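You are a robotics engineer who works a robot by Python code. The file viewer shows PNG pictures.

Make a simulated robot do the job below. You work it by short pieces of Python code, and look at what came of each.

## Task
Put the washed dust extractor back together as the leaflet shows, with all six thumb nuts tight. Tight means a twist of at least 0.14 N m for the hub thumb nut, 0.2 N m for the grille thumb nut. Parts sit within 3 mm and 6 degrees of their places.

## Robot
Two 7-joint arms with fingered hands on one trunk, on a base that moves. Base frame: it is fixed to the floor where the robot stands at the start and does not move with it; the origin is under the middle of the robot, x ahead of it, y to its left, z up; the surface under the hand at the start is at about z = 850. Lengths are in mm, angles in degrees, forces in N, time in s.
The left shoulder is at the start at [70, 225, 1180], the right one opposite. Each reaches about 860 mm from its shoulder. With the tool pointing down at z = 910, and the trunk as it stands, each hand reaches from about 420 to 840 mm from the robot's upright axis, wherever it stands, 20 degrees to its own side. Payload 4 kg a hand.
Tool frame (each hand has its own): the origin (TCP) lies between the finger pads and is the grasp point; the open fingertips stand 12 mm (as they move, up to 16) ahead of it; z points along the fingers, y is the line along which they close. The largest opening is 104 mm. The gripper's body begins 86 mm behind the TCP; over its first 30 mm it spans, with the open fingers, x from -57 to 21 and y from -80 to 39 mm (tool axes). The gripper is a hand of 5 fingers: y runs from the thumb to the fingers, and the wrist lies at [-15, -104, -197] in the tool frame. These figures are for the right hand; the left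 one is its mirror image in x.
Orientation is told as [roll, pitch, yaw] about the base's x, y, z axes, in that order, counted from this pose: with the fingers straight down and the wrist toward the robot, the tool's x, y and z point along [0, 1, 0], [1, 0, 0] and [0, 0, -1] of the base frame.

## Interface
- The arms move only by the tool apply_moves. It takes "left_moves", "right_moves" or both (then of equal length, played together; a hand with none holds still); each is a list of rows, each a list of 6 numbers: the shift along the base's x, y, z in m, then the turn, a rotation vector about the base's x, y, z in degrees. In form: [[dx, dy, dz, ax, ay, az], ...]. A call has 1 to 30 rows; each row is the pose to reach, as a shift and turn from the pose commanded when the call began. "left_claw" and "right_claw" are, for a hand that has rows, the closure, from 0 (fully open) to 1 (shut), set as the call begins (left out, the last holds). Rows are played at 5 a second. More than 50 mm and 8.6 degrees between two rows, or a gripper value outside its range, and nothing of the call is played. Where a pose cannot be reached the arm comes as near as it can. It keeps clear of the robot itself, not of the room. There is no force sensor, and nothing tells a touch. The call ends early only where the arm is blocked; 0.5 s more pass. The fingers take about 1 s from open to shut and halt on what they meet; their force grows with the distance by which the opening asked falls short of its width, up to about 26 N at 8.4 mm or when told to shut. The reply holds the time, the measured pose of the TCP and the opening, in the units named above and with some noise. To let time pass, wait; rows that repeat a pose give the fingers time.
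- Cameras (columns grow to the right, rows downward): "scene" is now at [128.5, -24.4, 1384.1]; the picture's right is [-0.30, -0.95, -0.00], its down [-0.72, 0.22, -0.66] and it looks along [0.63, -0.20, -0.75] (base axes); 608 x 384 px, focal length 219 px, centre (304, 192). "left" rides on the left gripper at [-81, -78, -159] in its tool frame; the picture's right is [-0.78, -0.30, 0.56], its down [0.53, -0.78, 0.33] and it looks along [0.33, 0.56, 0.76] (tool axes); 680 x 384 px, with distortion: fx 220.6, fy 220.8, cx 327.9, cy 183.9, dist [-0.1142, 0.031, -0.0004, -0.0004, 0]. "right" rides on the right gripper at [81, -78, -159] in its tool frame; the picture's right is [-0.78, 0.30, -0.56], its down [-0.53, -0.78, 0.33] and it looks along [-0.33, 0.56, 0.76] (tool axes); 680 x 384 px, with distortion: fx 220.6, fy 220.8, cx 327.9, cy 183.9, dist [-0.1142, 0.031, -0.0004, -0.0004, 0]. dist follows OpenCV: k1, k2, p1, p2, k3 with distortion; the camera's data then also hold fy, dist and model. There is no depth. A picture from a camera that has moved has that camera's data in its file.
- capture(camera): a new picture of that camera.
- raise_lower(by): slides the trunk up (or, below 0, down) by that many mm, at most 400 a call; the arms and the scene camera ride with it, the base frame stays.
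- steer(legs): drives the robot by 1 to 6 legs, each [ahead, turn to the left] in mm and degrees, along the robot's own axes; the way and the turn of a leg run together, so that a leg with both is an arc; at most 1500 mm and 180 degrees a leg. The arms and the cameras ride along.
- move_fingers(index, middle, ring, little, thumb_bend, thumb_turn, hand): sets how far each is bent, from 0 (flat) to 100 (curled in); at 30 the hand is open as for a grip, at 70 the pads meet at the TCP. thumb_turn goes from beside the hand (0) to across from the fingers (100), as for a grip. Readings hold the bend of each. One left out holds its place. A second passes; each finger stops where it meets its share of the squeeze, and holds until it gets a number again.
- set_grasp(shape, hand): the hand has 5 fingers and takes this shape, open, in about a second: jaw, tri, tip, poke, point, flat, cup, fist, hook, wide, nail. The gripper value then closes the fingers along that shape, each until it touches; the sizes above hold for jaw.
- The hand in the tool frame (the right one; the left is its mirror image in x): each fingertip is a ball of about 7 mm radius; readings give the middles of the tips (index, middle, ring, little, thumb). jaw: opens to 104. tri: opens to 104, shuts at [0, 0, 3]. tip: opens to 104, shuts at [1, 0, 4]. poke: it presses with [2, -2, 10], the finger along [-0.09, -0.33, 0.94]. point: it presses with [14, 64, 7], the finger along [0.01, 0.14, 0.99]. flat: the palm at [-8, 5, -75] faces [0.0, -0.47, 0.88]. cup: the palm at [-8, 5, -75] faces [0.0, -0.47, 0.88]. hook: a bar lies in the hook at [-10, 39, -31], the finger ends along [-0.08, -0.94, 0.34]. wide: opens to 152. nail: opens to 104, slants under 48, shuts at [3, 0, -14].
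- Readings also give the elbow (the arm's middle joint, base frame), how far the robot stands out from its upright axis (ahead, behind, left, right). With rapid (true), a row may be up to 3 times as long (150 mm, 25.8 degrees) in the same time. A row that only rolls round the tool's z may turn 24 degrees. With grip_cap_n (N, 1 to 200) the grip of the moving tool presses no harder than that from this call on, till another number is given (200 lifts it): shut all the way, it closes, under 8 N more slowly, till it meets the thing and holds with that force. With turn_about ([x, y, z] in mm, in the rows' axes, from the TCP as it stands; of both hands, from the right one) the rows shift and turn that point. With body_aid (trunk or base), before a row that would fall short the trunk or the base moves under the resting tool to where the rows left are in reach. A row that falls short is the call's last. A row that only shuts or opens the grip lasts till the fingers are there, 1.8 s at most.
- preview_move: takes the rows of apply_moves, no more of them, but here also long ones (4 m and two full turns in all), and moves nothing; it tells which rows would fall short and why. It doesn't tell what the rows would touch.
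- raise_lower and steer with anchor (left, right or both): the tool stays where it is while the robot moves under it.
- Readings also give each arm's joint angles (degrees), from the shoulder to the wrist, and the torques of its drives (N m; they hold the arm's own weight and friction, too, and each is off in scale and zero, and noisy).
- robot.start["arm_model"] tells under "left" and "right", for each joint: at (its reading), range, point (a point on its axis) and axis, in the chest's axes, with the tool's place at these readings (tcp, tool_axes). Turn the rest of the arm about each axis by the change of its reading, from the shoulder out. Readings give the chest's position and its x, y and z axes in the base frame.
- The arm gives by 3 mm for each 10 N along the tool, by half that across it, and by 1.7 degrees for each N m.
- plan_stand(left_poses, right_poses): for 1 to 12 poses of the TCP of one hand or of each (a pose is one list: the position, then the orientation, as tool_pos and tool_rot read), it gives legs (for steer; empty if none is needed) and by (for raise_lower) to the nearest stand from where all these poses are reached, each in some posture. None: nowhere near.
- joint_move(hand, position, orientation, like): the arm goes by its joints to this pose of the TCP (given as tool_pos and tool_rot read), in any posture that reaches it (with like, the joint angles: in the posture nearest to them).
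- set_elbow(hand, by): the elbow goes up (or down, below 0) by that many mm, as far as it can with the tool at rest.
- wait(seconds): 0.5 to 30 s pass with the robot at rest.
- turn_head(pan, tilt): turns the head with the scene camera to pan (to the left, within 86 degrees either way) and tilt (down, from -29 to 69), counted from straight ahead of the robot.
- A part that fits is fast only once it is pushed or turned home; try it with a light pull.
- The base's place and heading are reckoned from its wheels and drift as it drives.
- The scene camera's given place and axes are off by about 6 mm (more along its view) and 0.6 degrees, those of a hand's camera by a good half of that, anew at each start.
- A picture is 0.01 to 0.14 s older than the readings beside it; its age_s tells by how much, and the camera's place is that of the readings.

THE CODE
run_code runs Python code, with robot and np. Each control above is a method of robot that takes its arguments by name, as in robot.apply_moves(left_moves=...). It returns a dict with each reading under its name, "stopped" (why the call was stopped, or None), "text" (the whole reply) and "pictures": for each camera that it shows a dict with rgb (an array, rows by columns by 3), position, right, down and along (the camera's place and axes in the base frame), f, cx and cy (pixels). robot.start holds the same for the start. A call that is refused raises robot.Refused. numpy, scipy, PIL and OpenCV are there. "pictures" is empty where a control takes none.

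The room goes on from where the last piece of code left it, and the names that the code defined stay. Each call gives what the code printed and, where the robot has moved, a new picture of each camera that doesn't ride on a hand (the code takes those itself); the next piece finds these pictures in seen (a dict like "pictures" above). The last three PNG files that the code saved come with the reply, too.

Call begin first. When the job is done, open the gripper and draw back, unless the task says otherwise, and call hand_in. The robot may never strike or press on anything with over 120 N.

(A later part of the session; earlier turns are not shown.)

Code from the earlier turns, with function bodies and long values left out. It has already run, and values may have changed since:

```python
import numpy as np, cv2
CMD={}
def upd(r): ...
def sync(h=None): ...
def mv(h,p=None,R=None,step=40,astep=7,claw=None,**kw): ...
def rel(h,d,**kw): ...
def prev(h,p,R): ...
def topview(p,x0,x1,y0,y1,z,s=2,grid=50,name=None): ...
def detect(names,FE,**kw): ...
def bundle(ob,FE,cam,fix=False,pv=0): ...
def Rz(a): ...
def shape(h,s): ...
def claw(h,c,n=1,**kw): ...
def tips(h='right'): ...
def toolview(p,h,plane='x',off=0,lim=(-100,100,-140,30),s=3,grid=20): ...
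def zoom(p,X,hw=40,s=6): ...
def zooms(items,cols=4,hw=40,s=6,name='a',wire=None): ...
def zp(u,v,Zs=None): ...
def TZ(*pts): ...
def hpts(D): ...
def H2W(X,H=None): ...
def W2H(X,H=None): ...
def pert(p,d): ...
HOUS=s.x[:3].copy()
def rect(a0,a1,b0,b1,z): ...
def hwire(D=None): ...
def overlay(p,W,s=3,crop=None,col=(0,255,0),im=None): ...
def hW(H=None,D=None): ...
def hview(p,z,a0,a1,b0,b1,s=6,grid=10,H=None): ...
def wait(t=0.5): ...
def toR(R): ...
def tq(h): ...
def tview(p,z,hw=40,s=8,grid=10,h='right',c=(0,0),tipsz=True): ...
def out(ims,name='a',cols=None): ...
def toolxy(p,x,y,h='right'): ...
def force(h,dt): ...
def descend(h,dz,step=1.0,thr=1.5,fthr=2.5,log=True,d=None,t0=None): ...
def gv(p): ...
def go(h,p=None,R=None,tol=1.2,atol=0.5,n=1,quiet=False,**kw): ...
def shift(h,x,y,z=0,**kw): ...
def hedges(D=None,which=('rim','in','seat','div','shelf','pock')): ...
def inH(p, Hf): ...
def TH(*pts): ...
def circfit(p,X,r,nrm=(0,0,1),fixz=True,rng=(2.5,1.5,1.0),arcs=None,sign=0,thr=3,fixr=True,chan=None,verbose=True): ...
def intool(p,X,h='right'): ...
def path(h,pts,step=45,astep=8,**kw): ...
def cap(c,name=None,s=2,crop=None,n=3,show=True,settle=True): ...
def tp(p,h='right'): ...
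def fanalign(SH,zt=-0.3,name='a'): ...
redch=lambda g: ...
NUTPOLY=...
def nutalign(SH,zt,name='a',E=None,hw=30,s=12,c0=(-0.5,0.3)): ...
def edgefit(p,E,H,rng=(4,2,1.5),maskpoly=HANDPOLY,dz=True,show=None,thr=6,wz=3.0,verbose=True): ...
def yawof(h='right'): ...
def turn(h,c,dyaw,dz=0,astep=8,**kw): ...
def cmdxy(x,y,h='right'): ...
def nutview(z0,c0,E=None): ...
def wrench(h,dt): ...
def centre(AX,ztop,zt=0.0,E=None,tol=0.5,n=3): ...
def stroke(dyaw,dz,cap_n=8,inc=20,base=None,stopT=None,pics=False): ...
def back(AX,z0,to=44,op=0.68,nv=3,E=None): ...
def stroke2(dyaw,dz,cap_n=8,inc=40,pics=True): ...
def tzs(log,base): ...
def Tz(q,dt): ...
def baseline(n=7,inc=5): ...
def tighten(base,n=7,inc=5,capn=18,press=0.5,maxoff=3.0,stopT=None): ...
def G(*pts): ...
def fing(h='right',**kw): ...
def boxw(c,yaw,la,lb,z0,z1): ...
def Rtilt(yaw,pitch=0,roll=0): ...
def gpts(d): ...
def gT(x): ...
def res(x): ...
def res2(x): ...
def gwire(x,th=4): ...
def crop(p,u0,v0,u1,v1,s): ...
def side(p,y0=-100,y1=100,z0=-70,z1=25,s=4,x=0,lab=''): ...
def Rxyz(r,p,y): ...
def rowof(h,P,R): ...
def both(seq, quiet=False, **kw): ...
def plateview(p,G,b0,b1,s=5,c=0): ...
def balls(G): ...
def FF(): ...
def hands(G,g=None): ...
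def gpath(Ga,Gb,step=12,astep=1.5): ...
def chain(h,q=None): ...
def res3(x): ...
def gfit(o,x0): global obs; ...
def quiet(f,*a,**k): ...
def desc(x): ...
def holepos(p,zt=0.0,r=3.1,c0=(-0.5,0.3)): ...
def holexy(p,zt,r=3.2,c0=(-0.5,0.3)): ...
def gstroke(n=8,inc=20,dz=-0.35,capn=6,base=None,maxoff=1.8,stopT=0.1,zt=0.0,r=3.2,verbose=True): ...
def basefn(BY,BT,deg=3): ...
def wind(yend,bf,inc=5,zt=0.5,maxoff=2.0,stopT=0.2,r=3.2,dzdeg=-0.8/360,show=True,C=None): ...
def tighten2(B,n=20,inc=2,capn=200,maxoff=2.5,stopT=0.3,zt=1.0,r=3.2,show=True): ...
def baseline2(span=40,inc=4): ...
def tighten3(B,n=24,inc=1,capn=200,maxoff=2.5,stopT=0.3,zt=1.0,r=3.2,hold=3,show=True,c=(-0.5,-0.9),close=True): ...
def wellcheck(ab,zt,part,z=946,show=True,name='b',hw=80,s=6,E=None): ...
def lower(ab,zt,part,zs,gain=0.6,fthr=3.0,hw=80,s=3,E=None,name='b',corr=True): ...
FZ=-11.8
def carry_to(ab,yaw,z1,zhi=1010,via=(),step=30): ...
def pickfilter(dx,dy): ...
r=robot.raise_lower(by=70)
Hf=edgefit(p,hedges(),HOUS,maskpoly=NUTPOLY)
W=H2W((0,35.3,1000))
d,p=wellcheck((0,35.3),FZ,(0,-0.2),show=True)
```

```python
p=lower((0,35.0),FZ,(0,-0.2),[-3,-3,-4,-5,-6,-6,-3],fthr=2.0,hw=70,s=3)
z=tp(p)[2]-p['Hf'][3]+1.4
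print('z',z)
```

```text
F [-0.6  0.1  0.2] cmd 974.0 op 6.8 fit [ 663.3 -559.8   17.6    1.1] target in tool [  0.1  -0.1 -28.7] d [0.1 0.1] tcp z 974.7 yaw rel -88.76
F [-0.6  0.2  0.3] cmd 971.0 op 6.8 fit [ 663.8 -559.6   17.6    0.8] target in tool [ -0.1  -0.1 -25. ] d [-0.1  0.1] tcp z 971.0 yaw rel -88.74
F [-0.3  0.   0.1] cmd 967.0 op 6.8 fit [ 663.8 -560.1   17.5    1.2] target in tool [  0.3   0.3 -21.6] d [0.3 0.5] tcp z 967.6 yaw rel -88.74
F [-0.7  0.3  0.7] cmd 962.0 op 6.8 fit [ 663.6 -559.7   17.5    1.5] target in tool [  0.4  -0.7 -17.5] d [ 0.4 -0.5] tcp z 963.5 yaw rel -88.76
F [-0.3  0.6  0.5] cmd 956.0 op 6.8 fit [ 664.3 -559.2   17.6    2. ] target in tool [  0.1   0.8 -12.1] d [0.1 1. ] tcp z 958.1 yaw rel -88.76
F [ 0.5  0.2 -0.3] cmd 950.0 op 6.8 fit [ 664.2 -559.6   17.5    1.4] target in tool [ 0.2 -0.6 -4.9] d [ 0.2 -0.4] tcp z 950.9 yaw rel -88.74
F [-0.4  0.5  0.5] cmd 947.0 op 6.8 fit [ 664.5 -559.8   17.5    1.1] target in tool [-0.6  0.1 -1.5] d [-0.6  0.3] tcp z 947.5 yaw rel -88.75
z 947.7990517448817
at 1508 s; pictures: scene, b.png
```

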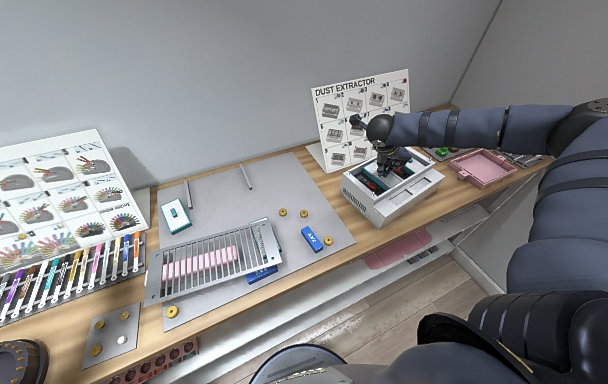

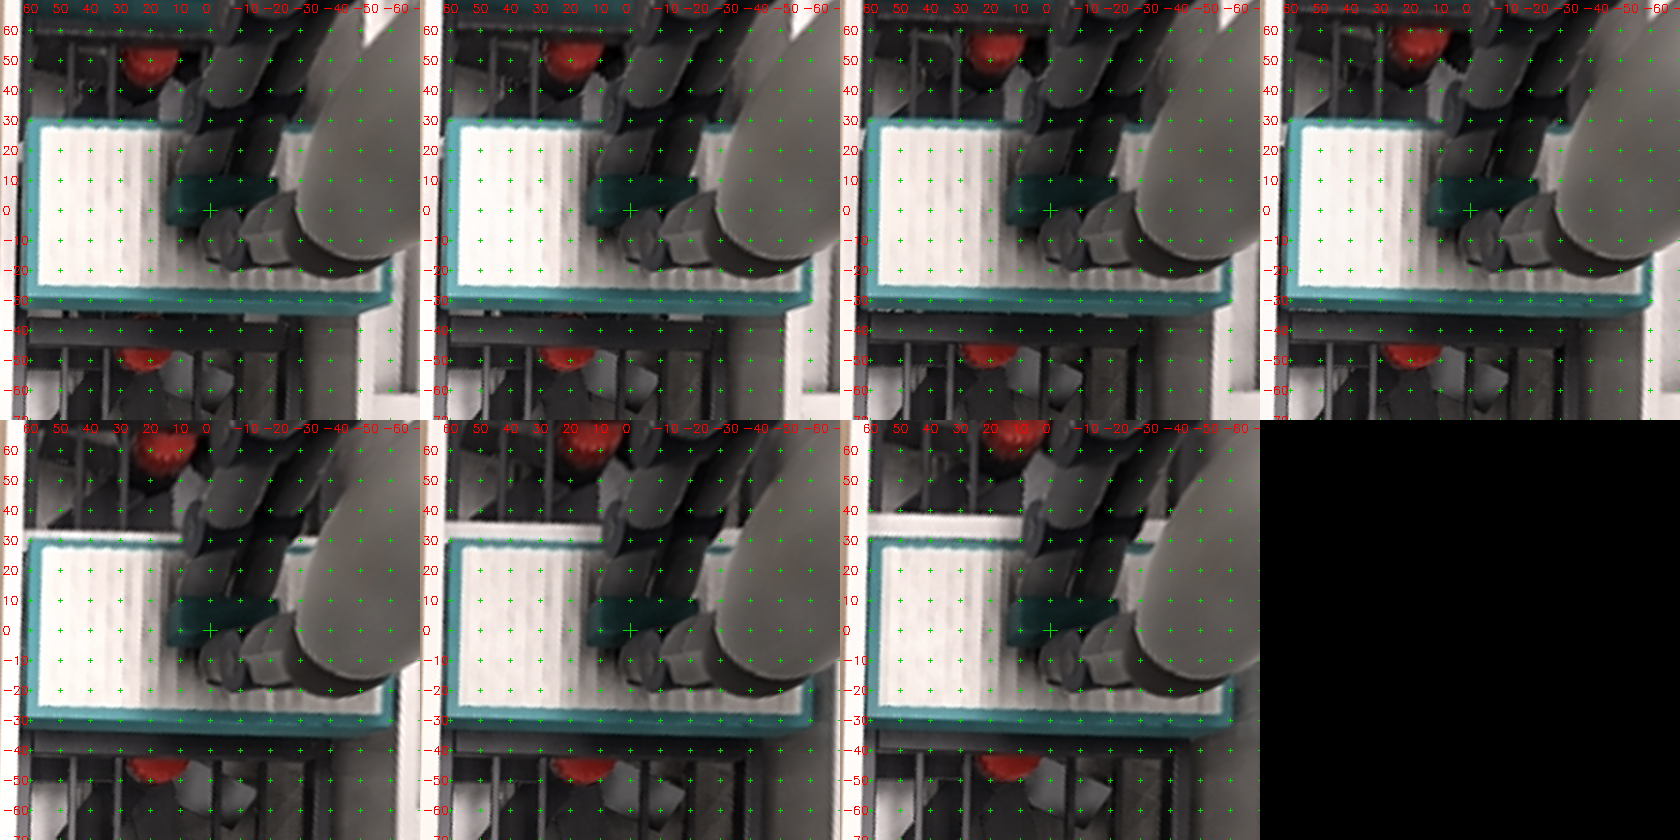

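```python
shift('right',-0.3,0.2,-1.2)
claw('right',0.8,2)
p=cap('right',show=False); v0=tview(p,933.3,hw=70,s=6)
rel('right',[0,0,25],step=6)
W=H2W((0,-95.5,1000))
mv('right',[W[0],W[1],972],Rtilt(-74.5),step=25)
mv('right',[W[0],W[1],962],Rtilt(-74.5))
d,p=wellcheck((0,-95),FZ,(0,0),show=False)
out([v0,tview(p,933.3,hw=70,s=6)],'b')
```

```text
right t 1509.2 pos [ 654.1 -526.5  947.5] rot [ -0.1   0.2 -71.3] err [-0.   0.7  1.7] aerr [ 0.2  0.2 -0.1] open 6.8 q [ 105.   58. -123.  100.   60.  -84.  118.]
right t 1512.8 pos [ 652.9 -526.7  972.5] rot [ -0.1   0.1 -71.3] err [-1.2  0.5  1.7] aerr [ 0.1  0.1 -0.1] open 21.9 q [ 107.   59. -121.  101.   61.  -87.  116.]
right t 1514.6 pos [ 692.3 -650.8  972.1] rot [ -0.1   0.  -74.6] err [-0.9 -0.2  0.1] aerr [-0.   0.1 -0.1] open 22.1 q [ 105.   60. -122.   78.   63.  -76.   99.]
right t 1515.1 pos [ 693.6 -648.9  962.3] rot [  0.   -0.1 -74.6] err [0.4 1.7 0.3] aerr [-0.1 -0.  -0.1] open 22.1 q [ 104.   60. -122.   78.   63.  -75.  100.]
fit [ 663.3 -560.6   17.7    0.9] target in tool [ -1.6   0.8 -16.3] d [-1.6  0.8] tcp z 962.3 yaw rel -92.3
at 1516 s; pictures: scene, b.png
```

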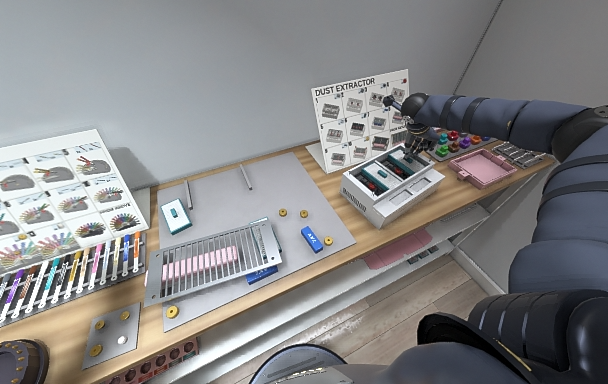

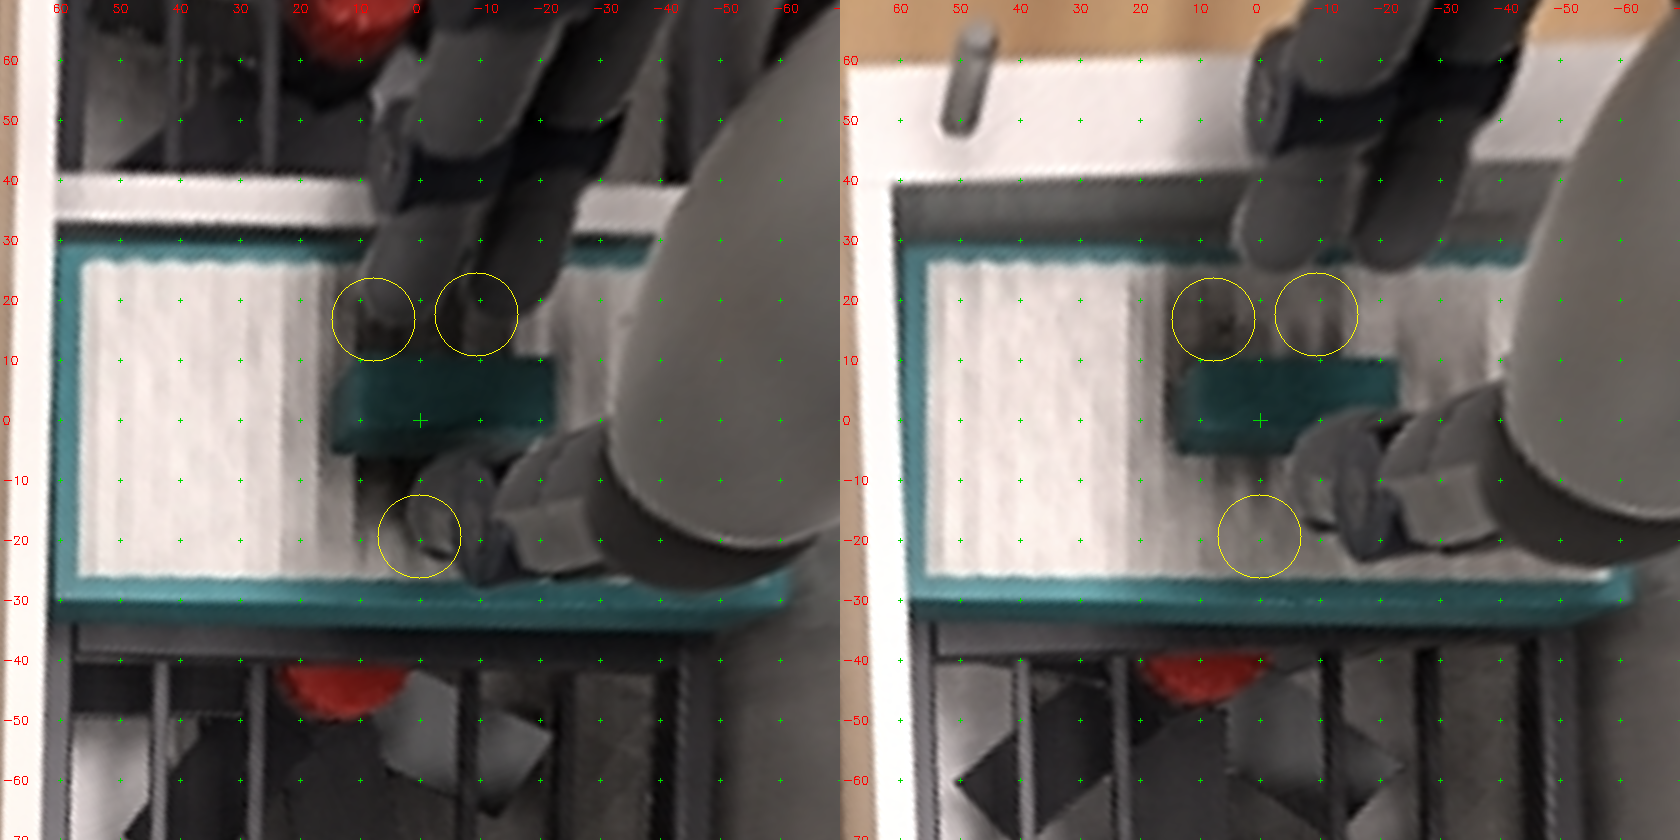

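```python
z=tp(p)[2]-p['Hf'][3]+1.4
shift('right',-0.7,0.2,946.6-z,step=5)
claw('right',1.0,4,grip_cap_n=5)
rel('right',[0,0,1.5])
turn('right',cmdxy(-0.3,0),2.2)
d,p=wellcheck((0,-97.2),FZ,(-0.3,-0.3),show=False); v0=tview(p,tp(p)[2]-13,hw=70,s=6)
shift('right',0.8*d[0],0.8*d[1],-0.7)
d,p=wellcheck((0,-97.2),FZ,(-0.3,-0.3),show=False)
out([v0,tview(p,tp(p)[2]-13,hw=70,s=6)],'b')
```

```text
right t 1516.8 pos [ 692.6 -651.5  946.9] rot [  0.1  -0.2 -74.8] err [-0.  -0.5  1.1] aerr [-0.2 -0.1 -0.3] open 22.5 q [ 102.   60. -122.   78.   62.  -74.  101.]
right t 1519.0 pos [ 692.9 -650.3  947.5] rot [  0.1  -0.1 -74.7] err [0.3 0.7 0.2] aerr [-0.1 -0.1 -0.2] open 7.8 q [ 102.   60. -122.   78.   62.  -74.  101.]
fit [ 662.4 -559.8   17.6    1.1] target in tool [-0.4  2.  -2.5] d [-0.1  2.3] tcp z 948.5 yaw rel -90.12
right t 1520.6 pos [ 692.8 -652.3  949.3] rot [  0.   -0.1 -72.5] err [-0.3  0.5  2.7] aerr [-0.1 -0.  -0.2] open 7.8 q [ 102.   61. -122.   78.   62.  -72.   99.]
fit [ 662.7 -560.5   17.6    1.4] target in tool [-0.4 -0.3 -2.4] d [-0.1 -0. ] tcp z 948.4 yaw rel -90.14
at 1521 s; pictures: scene, b.png
```

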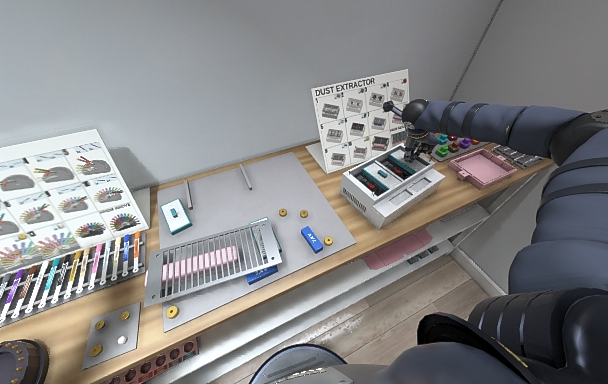

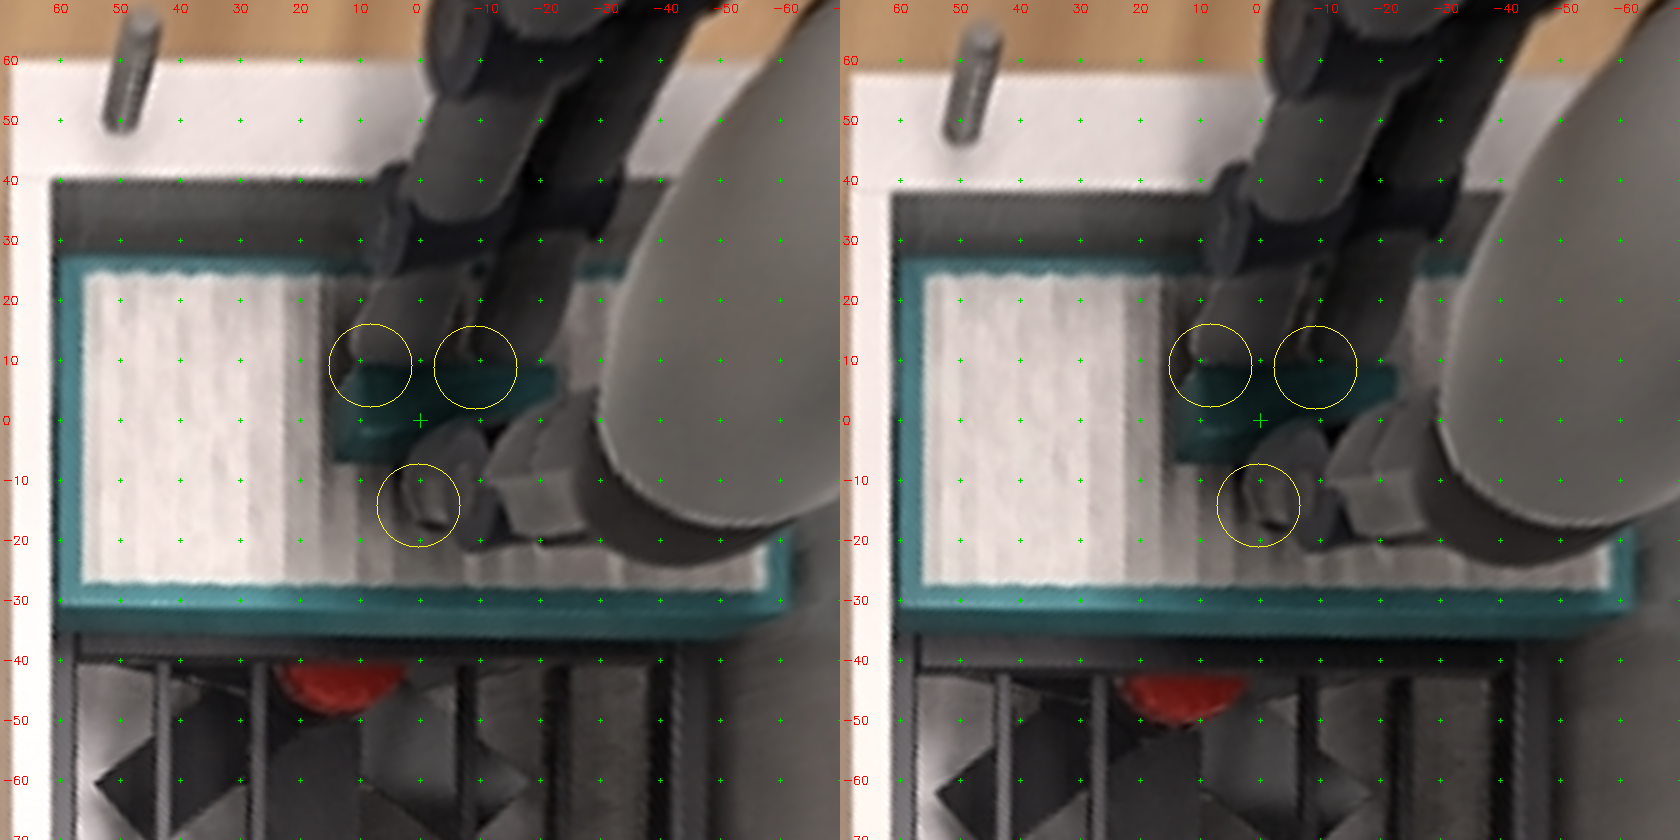

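```python
turn('right',cmdxy(-0.3,-2),0.6)
shift('right',0,1.9,-1.0)
claw('right',0.8,2)
rel('right',[0,0,20],step=6); rel('right',[0,0,40])
def overview(z,name='b',pose=((20,-95),-10),zz=1030,s=5,a=(-130,80),b=(-160,160)):
    W=H2W((pose[0][0],pose[0][1],1000))
    mv('right',[W[0],W[1],zz],Rtilt(pose[1]))
    p=cap('right',show=False); Hf=edgefit(p,hedges(which=('rim','in','shelf','pock')),HOUS,maskpoly=NUTPOLY); p['Hf']=Hf
    out([hview(p,z,a[0],a[1],b[0],b[1],s=s,H=Hf)],name)
    return p
p=overview(933.3,pose=((40,-130),0),a=(-75,75),b=(-140,140),s=6)
```

```text
right t 1522.3 pos [ 693.2 -653.6  948.3] rot [  0.1  -0.1 -71.7] err [-0.5  0.9  2.7] aerr [-0.1 -0.1  0. ] open 7.9 q [ 102.   61. -122.   78.   61.  -72.   98.]
right t 1525.3 pos [ 692.8 -652.4  967.4] rot [  0.   -0.1 -71.7] err [-0.9  2.1  1.8] aerr [-0.1 -0.  -0. ] open 20.0 q [ 105.   62. -122.   79.   62.  -74.   97.]
right t 1526.1 pos [ 692.6 -653.6 1008.2] rot [  0.1  -0.1 -71.7] err [-1.1  0.9  2.6] aerr [-0.1 -0.1  0. ] open 20.0 q [ 108.   63. -120.   80.   63.  -78.   93.]
right t 1528.7 pos [ 742.4 -670.5 1031.5] rot [-0.2  0.1  0. ] err [0.6 0.9 1.5] aerr [-0.2  0.1  0. ] open 20.0 q [ 102.   66. -107.   58.  104.  -50.  -11.]
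fit [664.68, -558.98, 17.48, 1.33] n 401 inl 369 med 0.13
at 1529 s; pictures: scene, b.png
```

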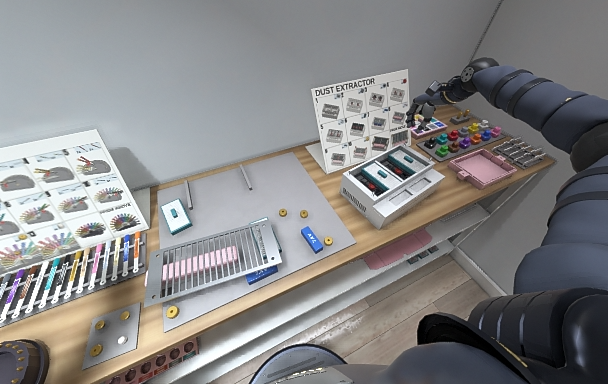

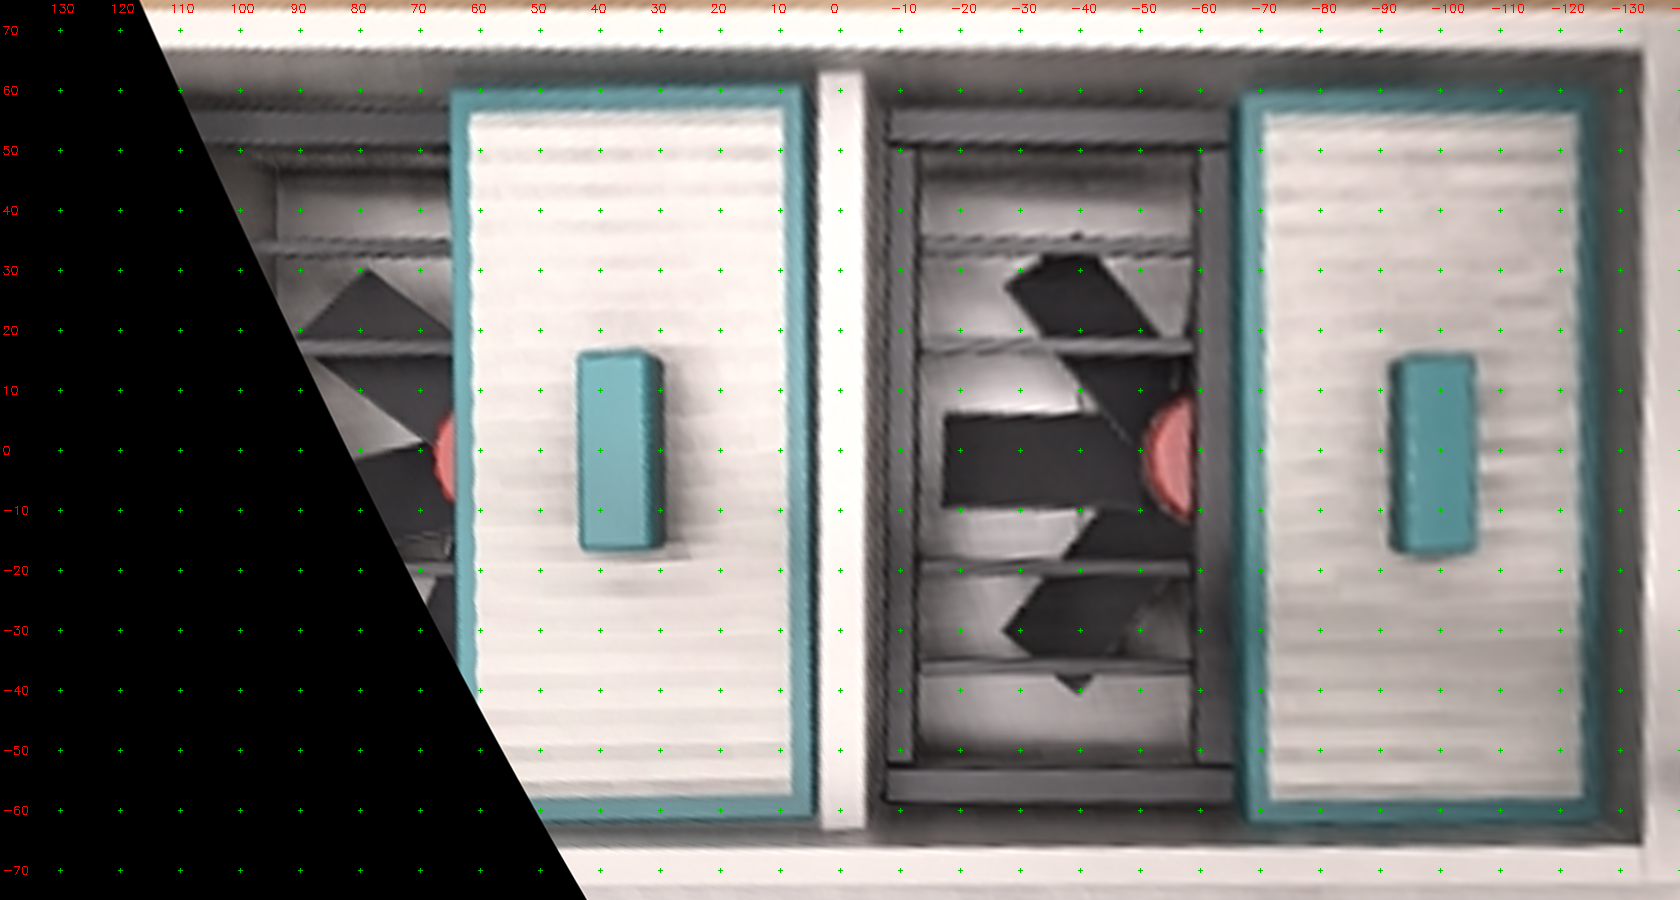

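```python
mv('right',[700,-400,1030],Rtilt(0))
mv('right',[760,10,990],Rtilt(0))
p=cap('right',show=False)
out([topview(p,660,830,80,220,874.5,s=6,grid=10)],'b')
mv('right',[700,-380,1030],Rtilt(0))
```

```text
right t 1531.2 pos [ 697.3 -399.3 1031.7] rot [-0.2 -0.1 -0.2] err [-2.7  0.7  1.7] aerr [-0.2 -0.1 -0.2] open 20.0 q [ 112.   60. -116.  106.   69.  -55.   54.]
right t 1534.5 pos [760.8   9.4 992.3] rot [-0.2  0.  -0.2] err [ 0.8 -0.6  2.3] aerr [-0.2  0.  -0.2] open 20.0 q [  95.   -6. -104.   61.   65.  -67.   76.]
right t 1537.4 pos [ 700.4 -377.7 1028.1] rot [ 0.  -0.1 -0.1] err [ 0.4  2.3 -1.9] aerr [-0.  -0.1 -0.1] open 20.0 q [ 100.   59. -101.  106.   65.  -62.   54.]
at 1537 s; pictures: scene, b.png
```

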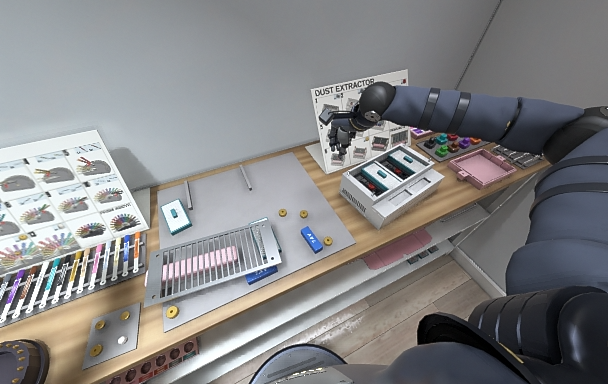

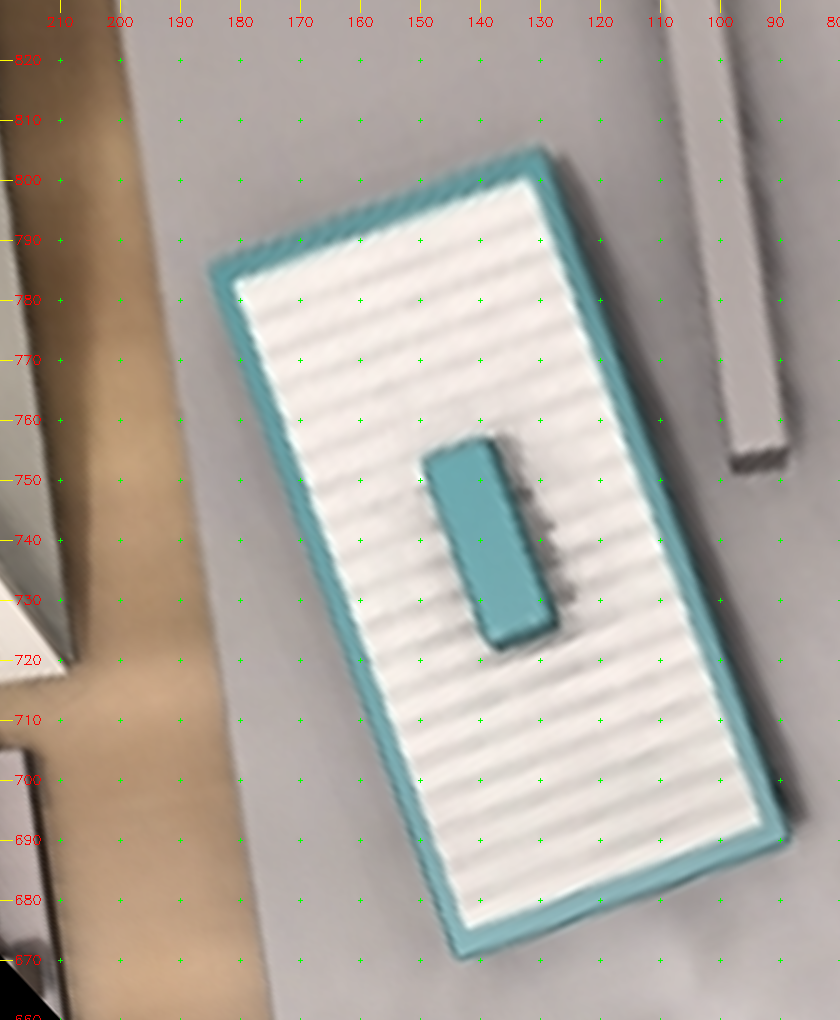

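```python
sync('left')
shape('left','tri'); claw('left',0.72,1,grip_cap_n=6)
mv('left',[620,120,1050],Rtilt(50))
print(prev('left',[737.9,136.7,950],Rtilt(109.6))['text'][:150])
mv('left',[725,125,970],Rtilt(109.6))
go('left',[737.9,136.7,902],Rtilt(109.6))
p=cap('left',show=False); out([tview(p,874.5,hw=70,s=6,h='left')],'a')
```

```text
left t 1542.5 pos [ 620.3  121.8 1050.3] rot [ 0.2 -0.2 50. ] err [0.3 1.8 0.3] aerr [0.3 0.  0. ] open 29.4 q [  87.   44.  -81.  118.   58. -116.  114.]
every row is in reach
left fingertips at the last pose, as now bent (base frame): [[740.0, 161.0, 945.0], [723.0, 154.0, 945.0], [718.0, 123.0, 1004.0], [708.0, 117.0, 1011.0], [746.0, 116.0, 946.0]]
every row is in reach
left fingertips at the last pose, as now bent (base frame): [[740.0, 161.0, 945.0], [723.0, 154.0, 945.0], [718.0, 123.0, 1004.0
left t 1545.1 pos [726.3 124.8 970.8] rot [  0.   -0.1 109.5] err [ 1.3 -0.2  0.8] aerr [ 0.1  0.  -0.1] open 29.4 q [  96.   18. -112.   61.   87. -108.  150.]
left t 1547.1 pos [737.1 136.9 901.8] rot [  0.3   0.  109.5] err [-0.8  0.2 -0.2] aerr [-0.1  0.3 -0.1] open 29.4 q [  88.   15. -112.   53.   83. -102.  147.]
at 1548 s; pictures: scene, a.png
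```

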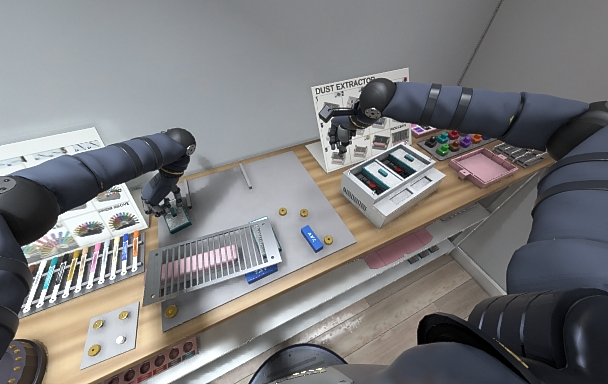

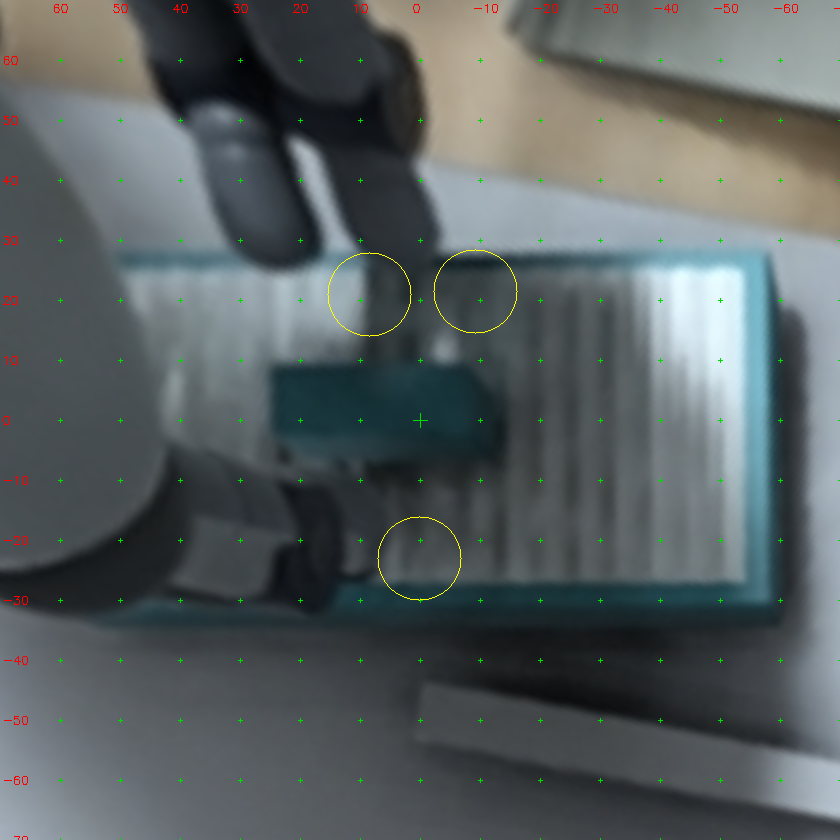

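```python
rel('left',[0,0,-12])
descend('left',6,step=0.8,thr=4,fthr=1.8,log=False)
rel('left',[0,0,0.8]); zL=CMD['left'][0][2]
claw('left',1.0,4,grip_cap_n=6); tips('left')
rel('left',[0,0,25],step=6); tips('left')
p=cap('left',show=False); out([tview(p,tp(p,'left')[2]+FZ,hw=70,s=6,h='left')],'a')
```

```text
left t 1548.2 pos [738.6 137.8 889.5] rot [  0.3   0.  109.5] err [ 0.7  1.1 -0.5] aerr [-0.1  0.3 -0.1] open 29.4 q [  87.   15. -112.   52.   82. -101.  147.]
contact at [737.2 137.3 885.4] F [-0.2  0.1  4.3] e [-1.4 -0.5  1.5]
left t 1551.3 pos [737.1 137.7 883.9] rot [  0.2   0.  109.5] err [-0.8  1.  -1.3] aerr [-0.1  0.2 -0.1] open 29.5 q [  87.   15. -112.   52.   82. -101.  147.]
tri open 7.6 bend [67.0, 67.0, 96.0, 97.0, 66.0, 100.0] tips [[-8.3, 10.7, 3.6], [8.3, 10.7, 3.9], [24.8, -6.4, -56.9], [35.2, -8.0, -63.3], [0.7, -13.5, 2.4]]
left t 1554.1 pos [737.3 137.5 910.2] rot [  0.3   0.  109.5] err [-0.6  0.8 -0. ] aerr [-0.1  0.3 -0.1] open 0.0 q [  89.   16. -113.   54.   83. -103.  147.]
tri open 0.0 bend [70.0, 70.0, 96.0, 97.0, 71.0, 100.0] tips [[-9.2, 3.5, 3.8], [9.4, 5.1, 3.3], [25.3, -7.9, -56.5], [36.9, -8.9, -62.8], [1.0, -7.8, 2.8]]
at 1555 s; pictures: scene, a.png
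```

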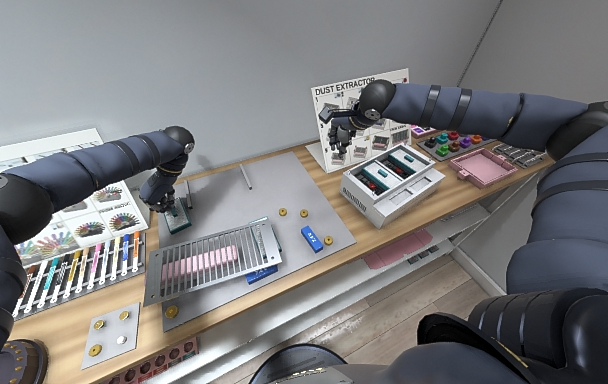

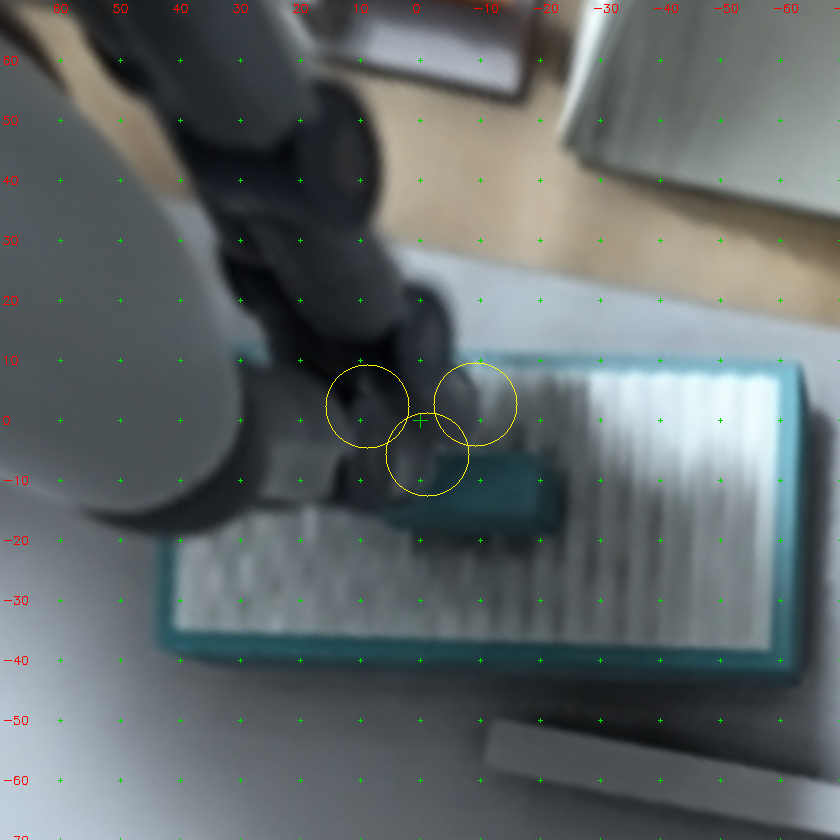

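```python
claw('left',0.72,2,grip_cap_n=10)
turn('left',cmdxy(0,0,'left'),-1.8)
rel('left',[0,0,-16])
p=cap('left',show=False); v0=tview(p,874.5,hw=70,s=6,h='left'); out([v0],'a')
```

```text
left t 1557.9 pos [736.5 138.4 894.1] rot [  0.2   0.  108.1] err [-1.4  1.7 -0.1] aerr [-0.1  0.2  0.3] open 28.1 q [  88.   16. -113.   54.   82. -101.  147.]
at 1558 s; pictures: scene, a.png
```

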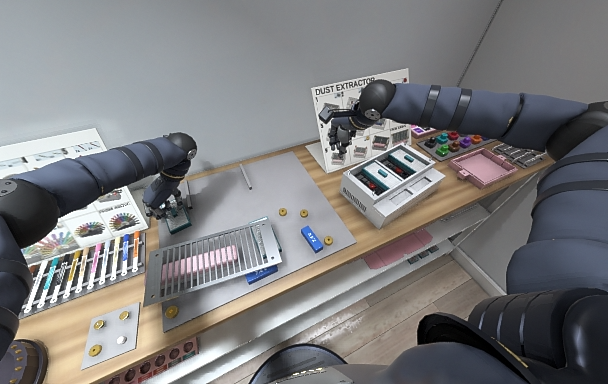

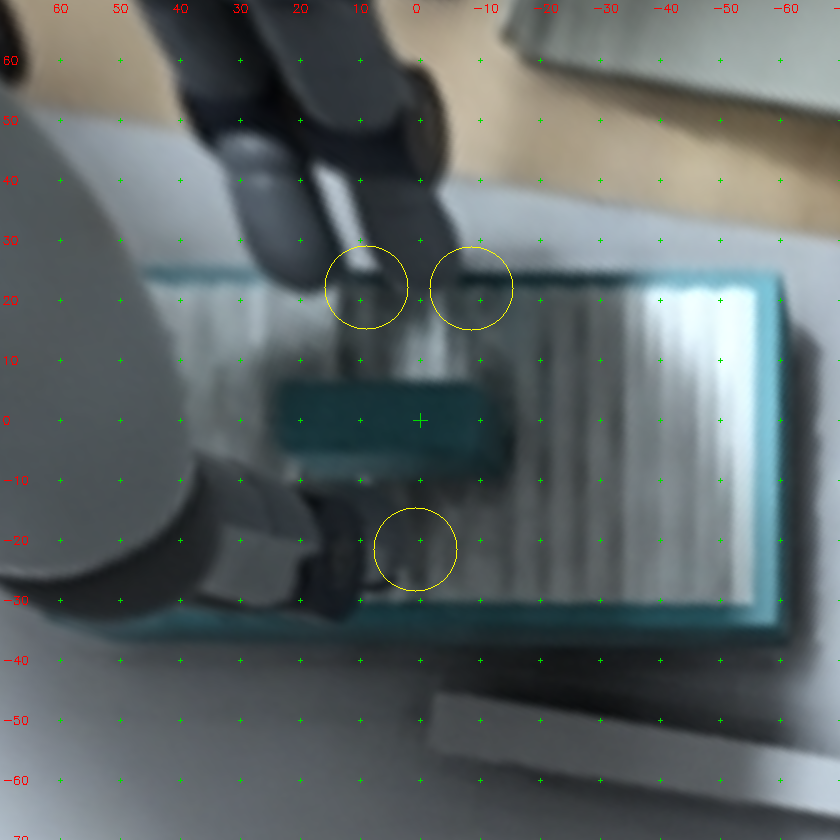

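```python
shift('left',-0.3,-2.2,-5)
descend('left',6,step=0.7,thr=4,fthr=1.6,log=False)
rel('left',[0,0,0.7],quiet=True); zL=CMD['left'][0][2]
claw('left',1.0,5,grip_cap_n=10); tips('left')
for dz in (2,3,5,10):
    rel('left',[0,0,dz],step=2.5,quiet=True); tips('left')
p=cap('left',show=False); out([tview(p,tp(p,'left')[2]+FZ,hw=70,s=6,h='left')],'a')
```

```text
left t 1559.0 pos [737.4 137.5 889.4] rot [  0.2   0.1 108.1] err [-1.5  2.8  0.2] aerr [-0.2  0.2  0.3] open 28.1 q [  87.   15. -113.   53.   82. -101.  146.]
contact at [737.9 136.7 885.3] F [0.4 0.5 1.9] e [ 0.5 -0.8  0.1]
tri open 6.3 bend [67.0, 68.0, 97.0, 99.0, 66.0, 100.0] tips [[-9.4, 9.1, 5.1], [8.9, 10.0, 4.6], [24.4, -6.9, -58.7], [35.3, -8.5, -64.3], [0.1, -13.5, 3.7]]
tri open 5.5 bend [67.0, 68.0, 100.0, 100.0, 66.0, 100.0] tips [[-8.5, 7.8, 4.6], [8.9, 10.0, 4.6], [25.7, -5.3, -63.9], [35.7, -7.8, -68.9], [0.1, -13.5, 3.7]]
tri open 5.5 bend [67.0, 68.0, 100.0, 100.0, 66.0, 100.0] tips [[-8.5, 7.8, 4.6], [8.9, 10.0, 4.6], [24.8, -4.7, -65.3], [37.4, -6.3, -69.6], [0.1, -13.5, 3.7]]
tri open 5.5 bend [67.0, 68.0, 100.0, 100.0, 66.0, 100.0] tips [[-8.5, 7.8, 4.6], [8.9, 10.0, 4.6], [24.8, -4.7, -65.3], [37.4, -6.3, -69.6], [0.1, -13.5, 3.7]]
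tri open 6.3 bend [68.0, 68.0, 100.0, 100.0, 66.0, 100.0] tips [[-9.1, 7.7, 4.2], [8.8, 8.3, 3.4], [24.8, -4.7, -65.3], [37.4, -6.3, -69.6], [-0.3, -13.2, 2.5]]
at 1568 s; pictures: scene, a.png
```

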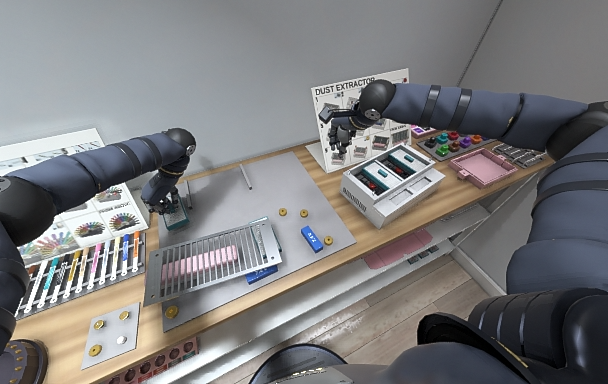

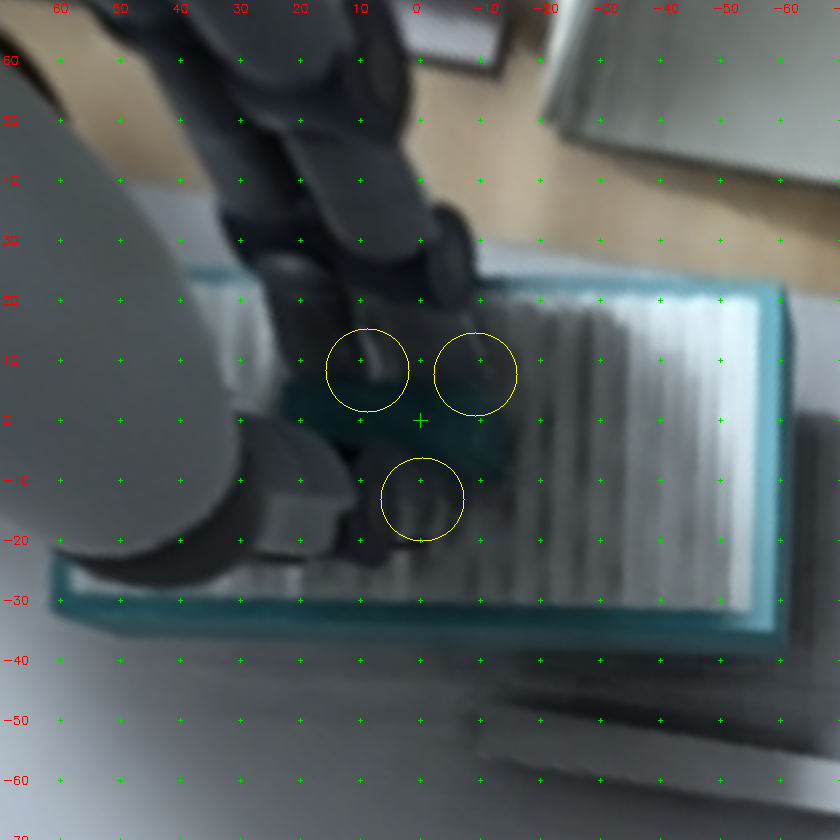

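```python
path('left',[(np.array([725,70,912]),[0,0,105]),(np.array([705,-40,912]),[0,0,40]),(np.array([705,-40,zL+2]),[0,0,40])],step=20,astep=5)
tips('left')
descend('left',3,step=0.7,thr=4,fthr=1.5,log=False)
claw('left',0.76,2)
rel('left',[0,0,25],step=8); rel('left',[0,0,100])
mv('left',[520,270,1130],[0,0,0])
claw('right',0.72,1,grip_cap_n=9)
mv('right',[705,-60,1000],Rtilt(38))
go('right',[705,-40,902],Rtilt(38))
p=cap('right',show=False); out([tview(p,874.5,hw=70,s=6)],'a')
```

```text
left t 1572.1 pos [705.3 -39.8 886.9] rot [ 0.2 -0.1 40. ] err [ 0.3  0.2 -0.8] aerr [0.2 0.1 0. ] open 5.2 q [  95.   10. -118.   86.   63.  -81.  124.]
tri open 5.2 bend [67.0, 68.0, 100.0, 100.0, 66.0, 100.0] tips [[-8.2, 8.6, 4.2], [7.6, 9.3, 4.1], [24.8, -4.7, -65.3], [37.4, -6.3, -69.6], [-0.3, -13.2, 2.5]]
contact at [703.8 -39.4 886.3] F [-0.7  0.1  1.6] e [-1.5  0.4  1.5]
left t 1576.2 pos [704.  -39.8 910.1] rot [ 0.  -0.1 40.1] err [-1.   0.2 -0.5] aerr [ 0.1 -0.1  0.1] open 23.9 q [  97.   11. -117.   87.   64.  -83.  123.]
left t 1577.3 pos [ 705.8  -39.7 1009.9] rot [ 0.2  0.  39.9] err [ 0.8  0.3 -0.7] aerr [ 0.2  0.1 -0.1] open 23.9 q [ 106.   13. -112.   90.   73.  -89.  117.]
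left t 1579.8 pos [ 516.9  271.2 1130.1] rot [-0.1 -0.3  0. ] err [-3.1  1.2  0.1] aerr [-0.1 -0.3 -0. ] open 23.9 q [ 133.   95. -104.  131.   84.  -84.   37.]
right t 1582.9 pos [ 705.1  -59.3 1000. ] rot [-0.1  0.1 37.8] err [0.1 0.7 0. ] aerr [-0.1  0.  -0.2] open 26.5 q [  96.   18. -100.   88.   73.  -52.   40.]
right t 1584.5 pos [704.3 -38.9 902.8] rot [-0.1  0.1 37.8] err [-0.7  1.1  0.8] aerr [-0.1  0.  -0.2] open 26.5 q [  87.   14. -104.   84.   62.  -46.   46.]
at 1585 s; pictures: scene, a.png
```

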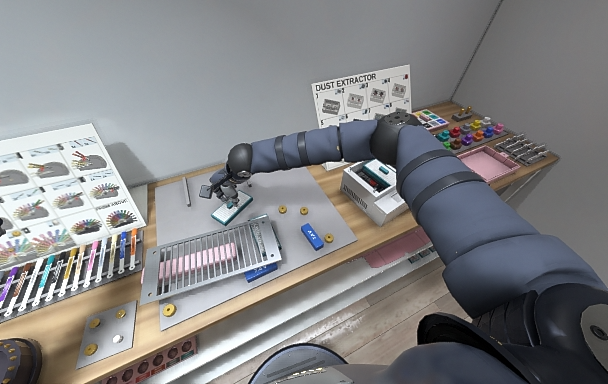

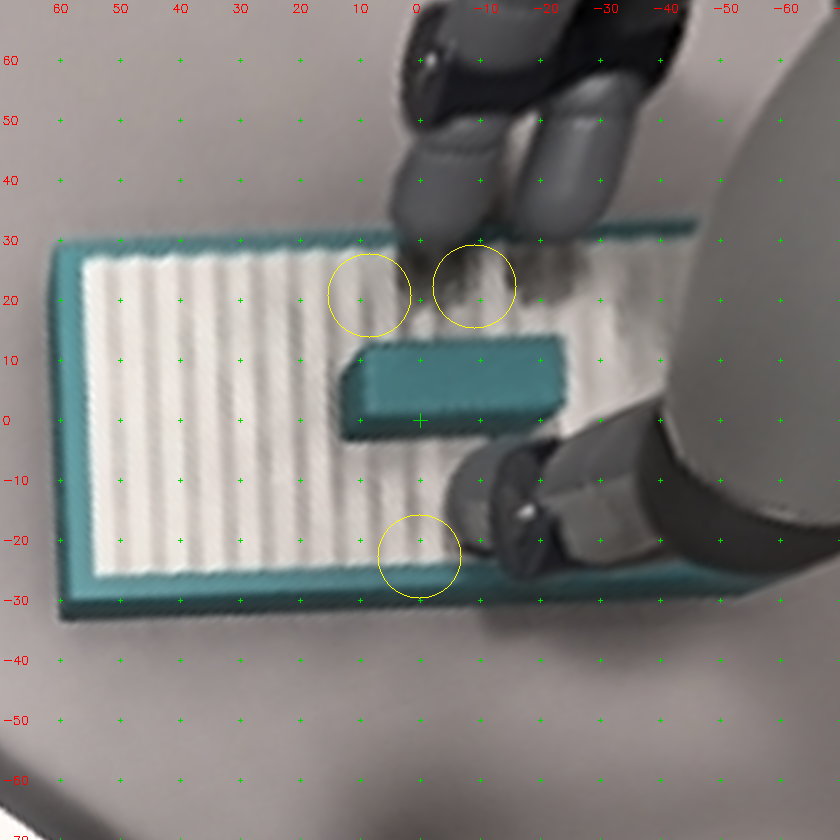

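```python
def pickfilter(dx,dy,dyaw=0):
    if dyaw: turn('right',cmdxy(dx,dy),dyaw)
    shift('right',dx,dy,889-tp(cap('right',show=False,n=1))[2])
    descend('right',6,step=0.7,thr=4,fthr=1.6,log=False)
    rel('right',[0,0,0.7],quiet=True)
    claw('right',1.0,5,grip_cap_n=9)
    tips()
    rel('right',[0,0,5],step=2,quiet=True); rel('right',[0,0,15],step=4)
    p=cap('right',show=False,n=1)
    out([tview(p,tp(p)[2]+FZ,hw=70,s=6)],'b'); tips()
pickfilter(-1.5,2.4,2.1)
```

```text
right t 1587.2 pos [705.3 -38.3 889.4] rot [ 0.  -0.1 39.9] err [-2.5  1.4  1.3] aerr [ 0.1 -0.1 -0.2] open 26.5 q [  85.   14. -104.   82.   63.  -43.   42.]
contact at [706.7 -38.9 887. ] F [-0.6 -0.9  2.4] e [ 1.4 -0.6  0.4]
tri open 5.4 bend [67.0, 68.0, 100.0, 100.0, 66.0, 100.0] tips [[9.5, 9.4, 5.5], [-8.1, 10.6, 3.7], [-25.4, -6.3, -62.8], [-35.5, -8.4, -67.8], [-0.3, -12.5, 3.5]]
right t 1593.8 pos [706.2 -38.7 907.5] rot [-0.1 -0.2 39.9] err [-1.6  1.   1.5] aerr [ 0.1 -0.2 -0.2] open 4.8 q [  87.   14. -103.   83.   64.  -45.   41.]
tri open 4.8 bend [67.0, 68.0, 100.0, 100.0, 67.0, 100.0] tips [[9.5, 9.4, 5.5], [-8.1, 10.6, 3.7], [-25.3, -5.0, -65.0], [-36.7, -6.3, -70.1], [-0.3, -12.5, 3.5]]
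at 1594 s; pictures: scene, b.png
```

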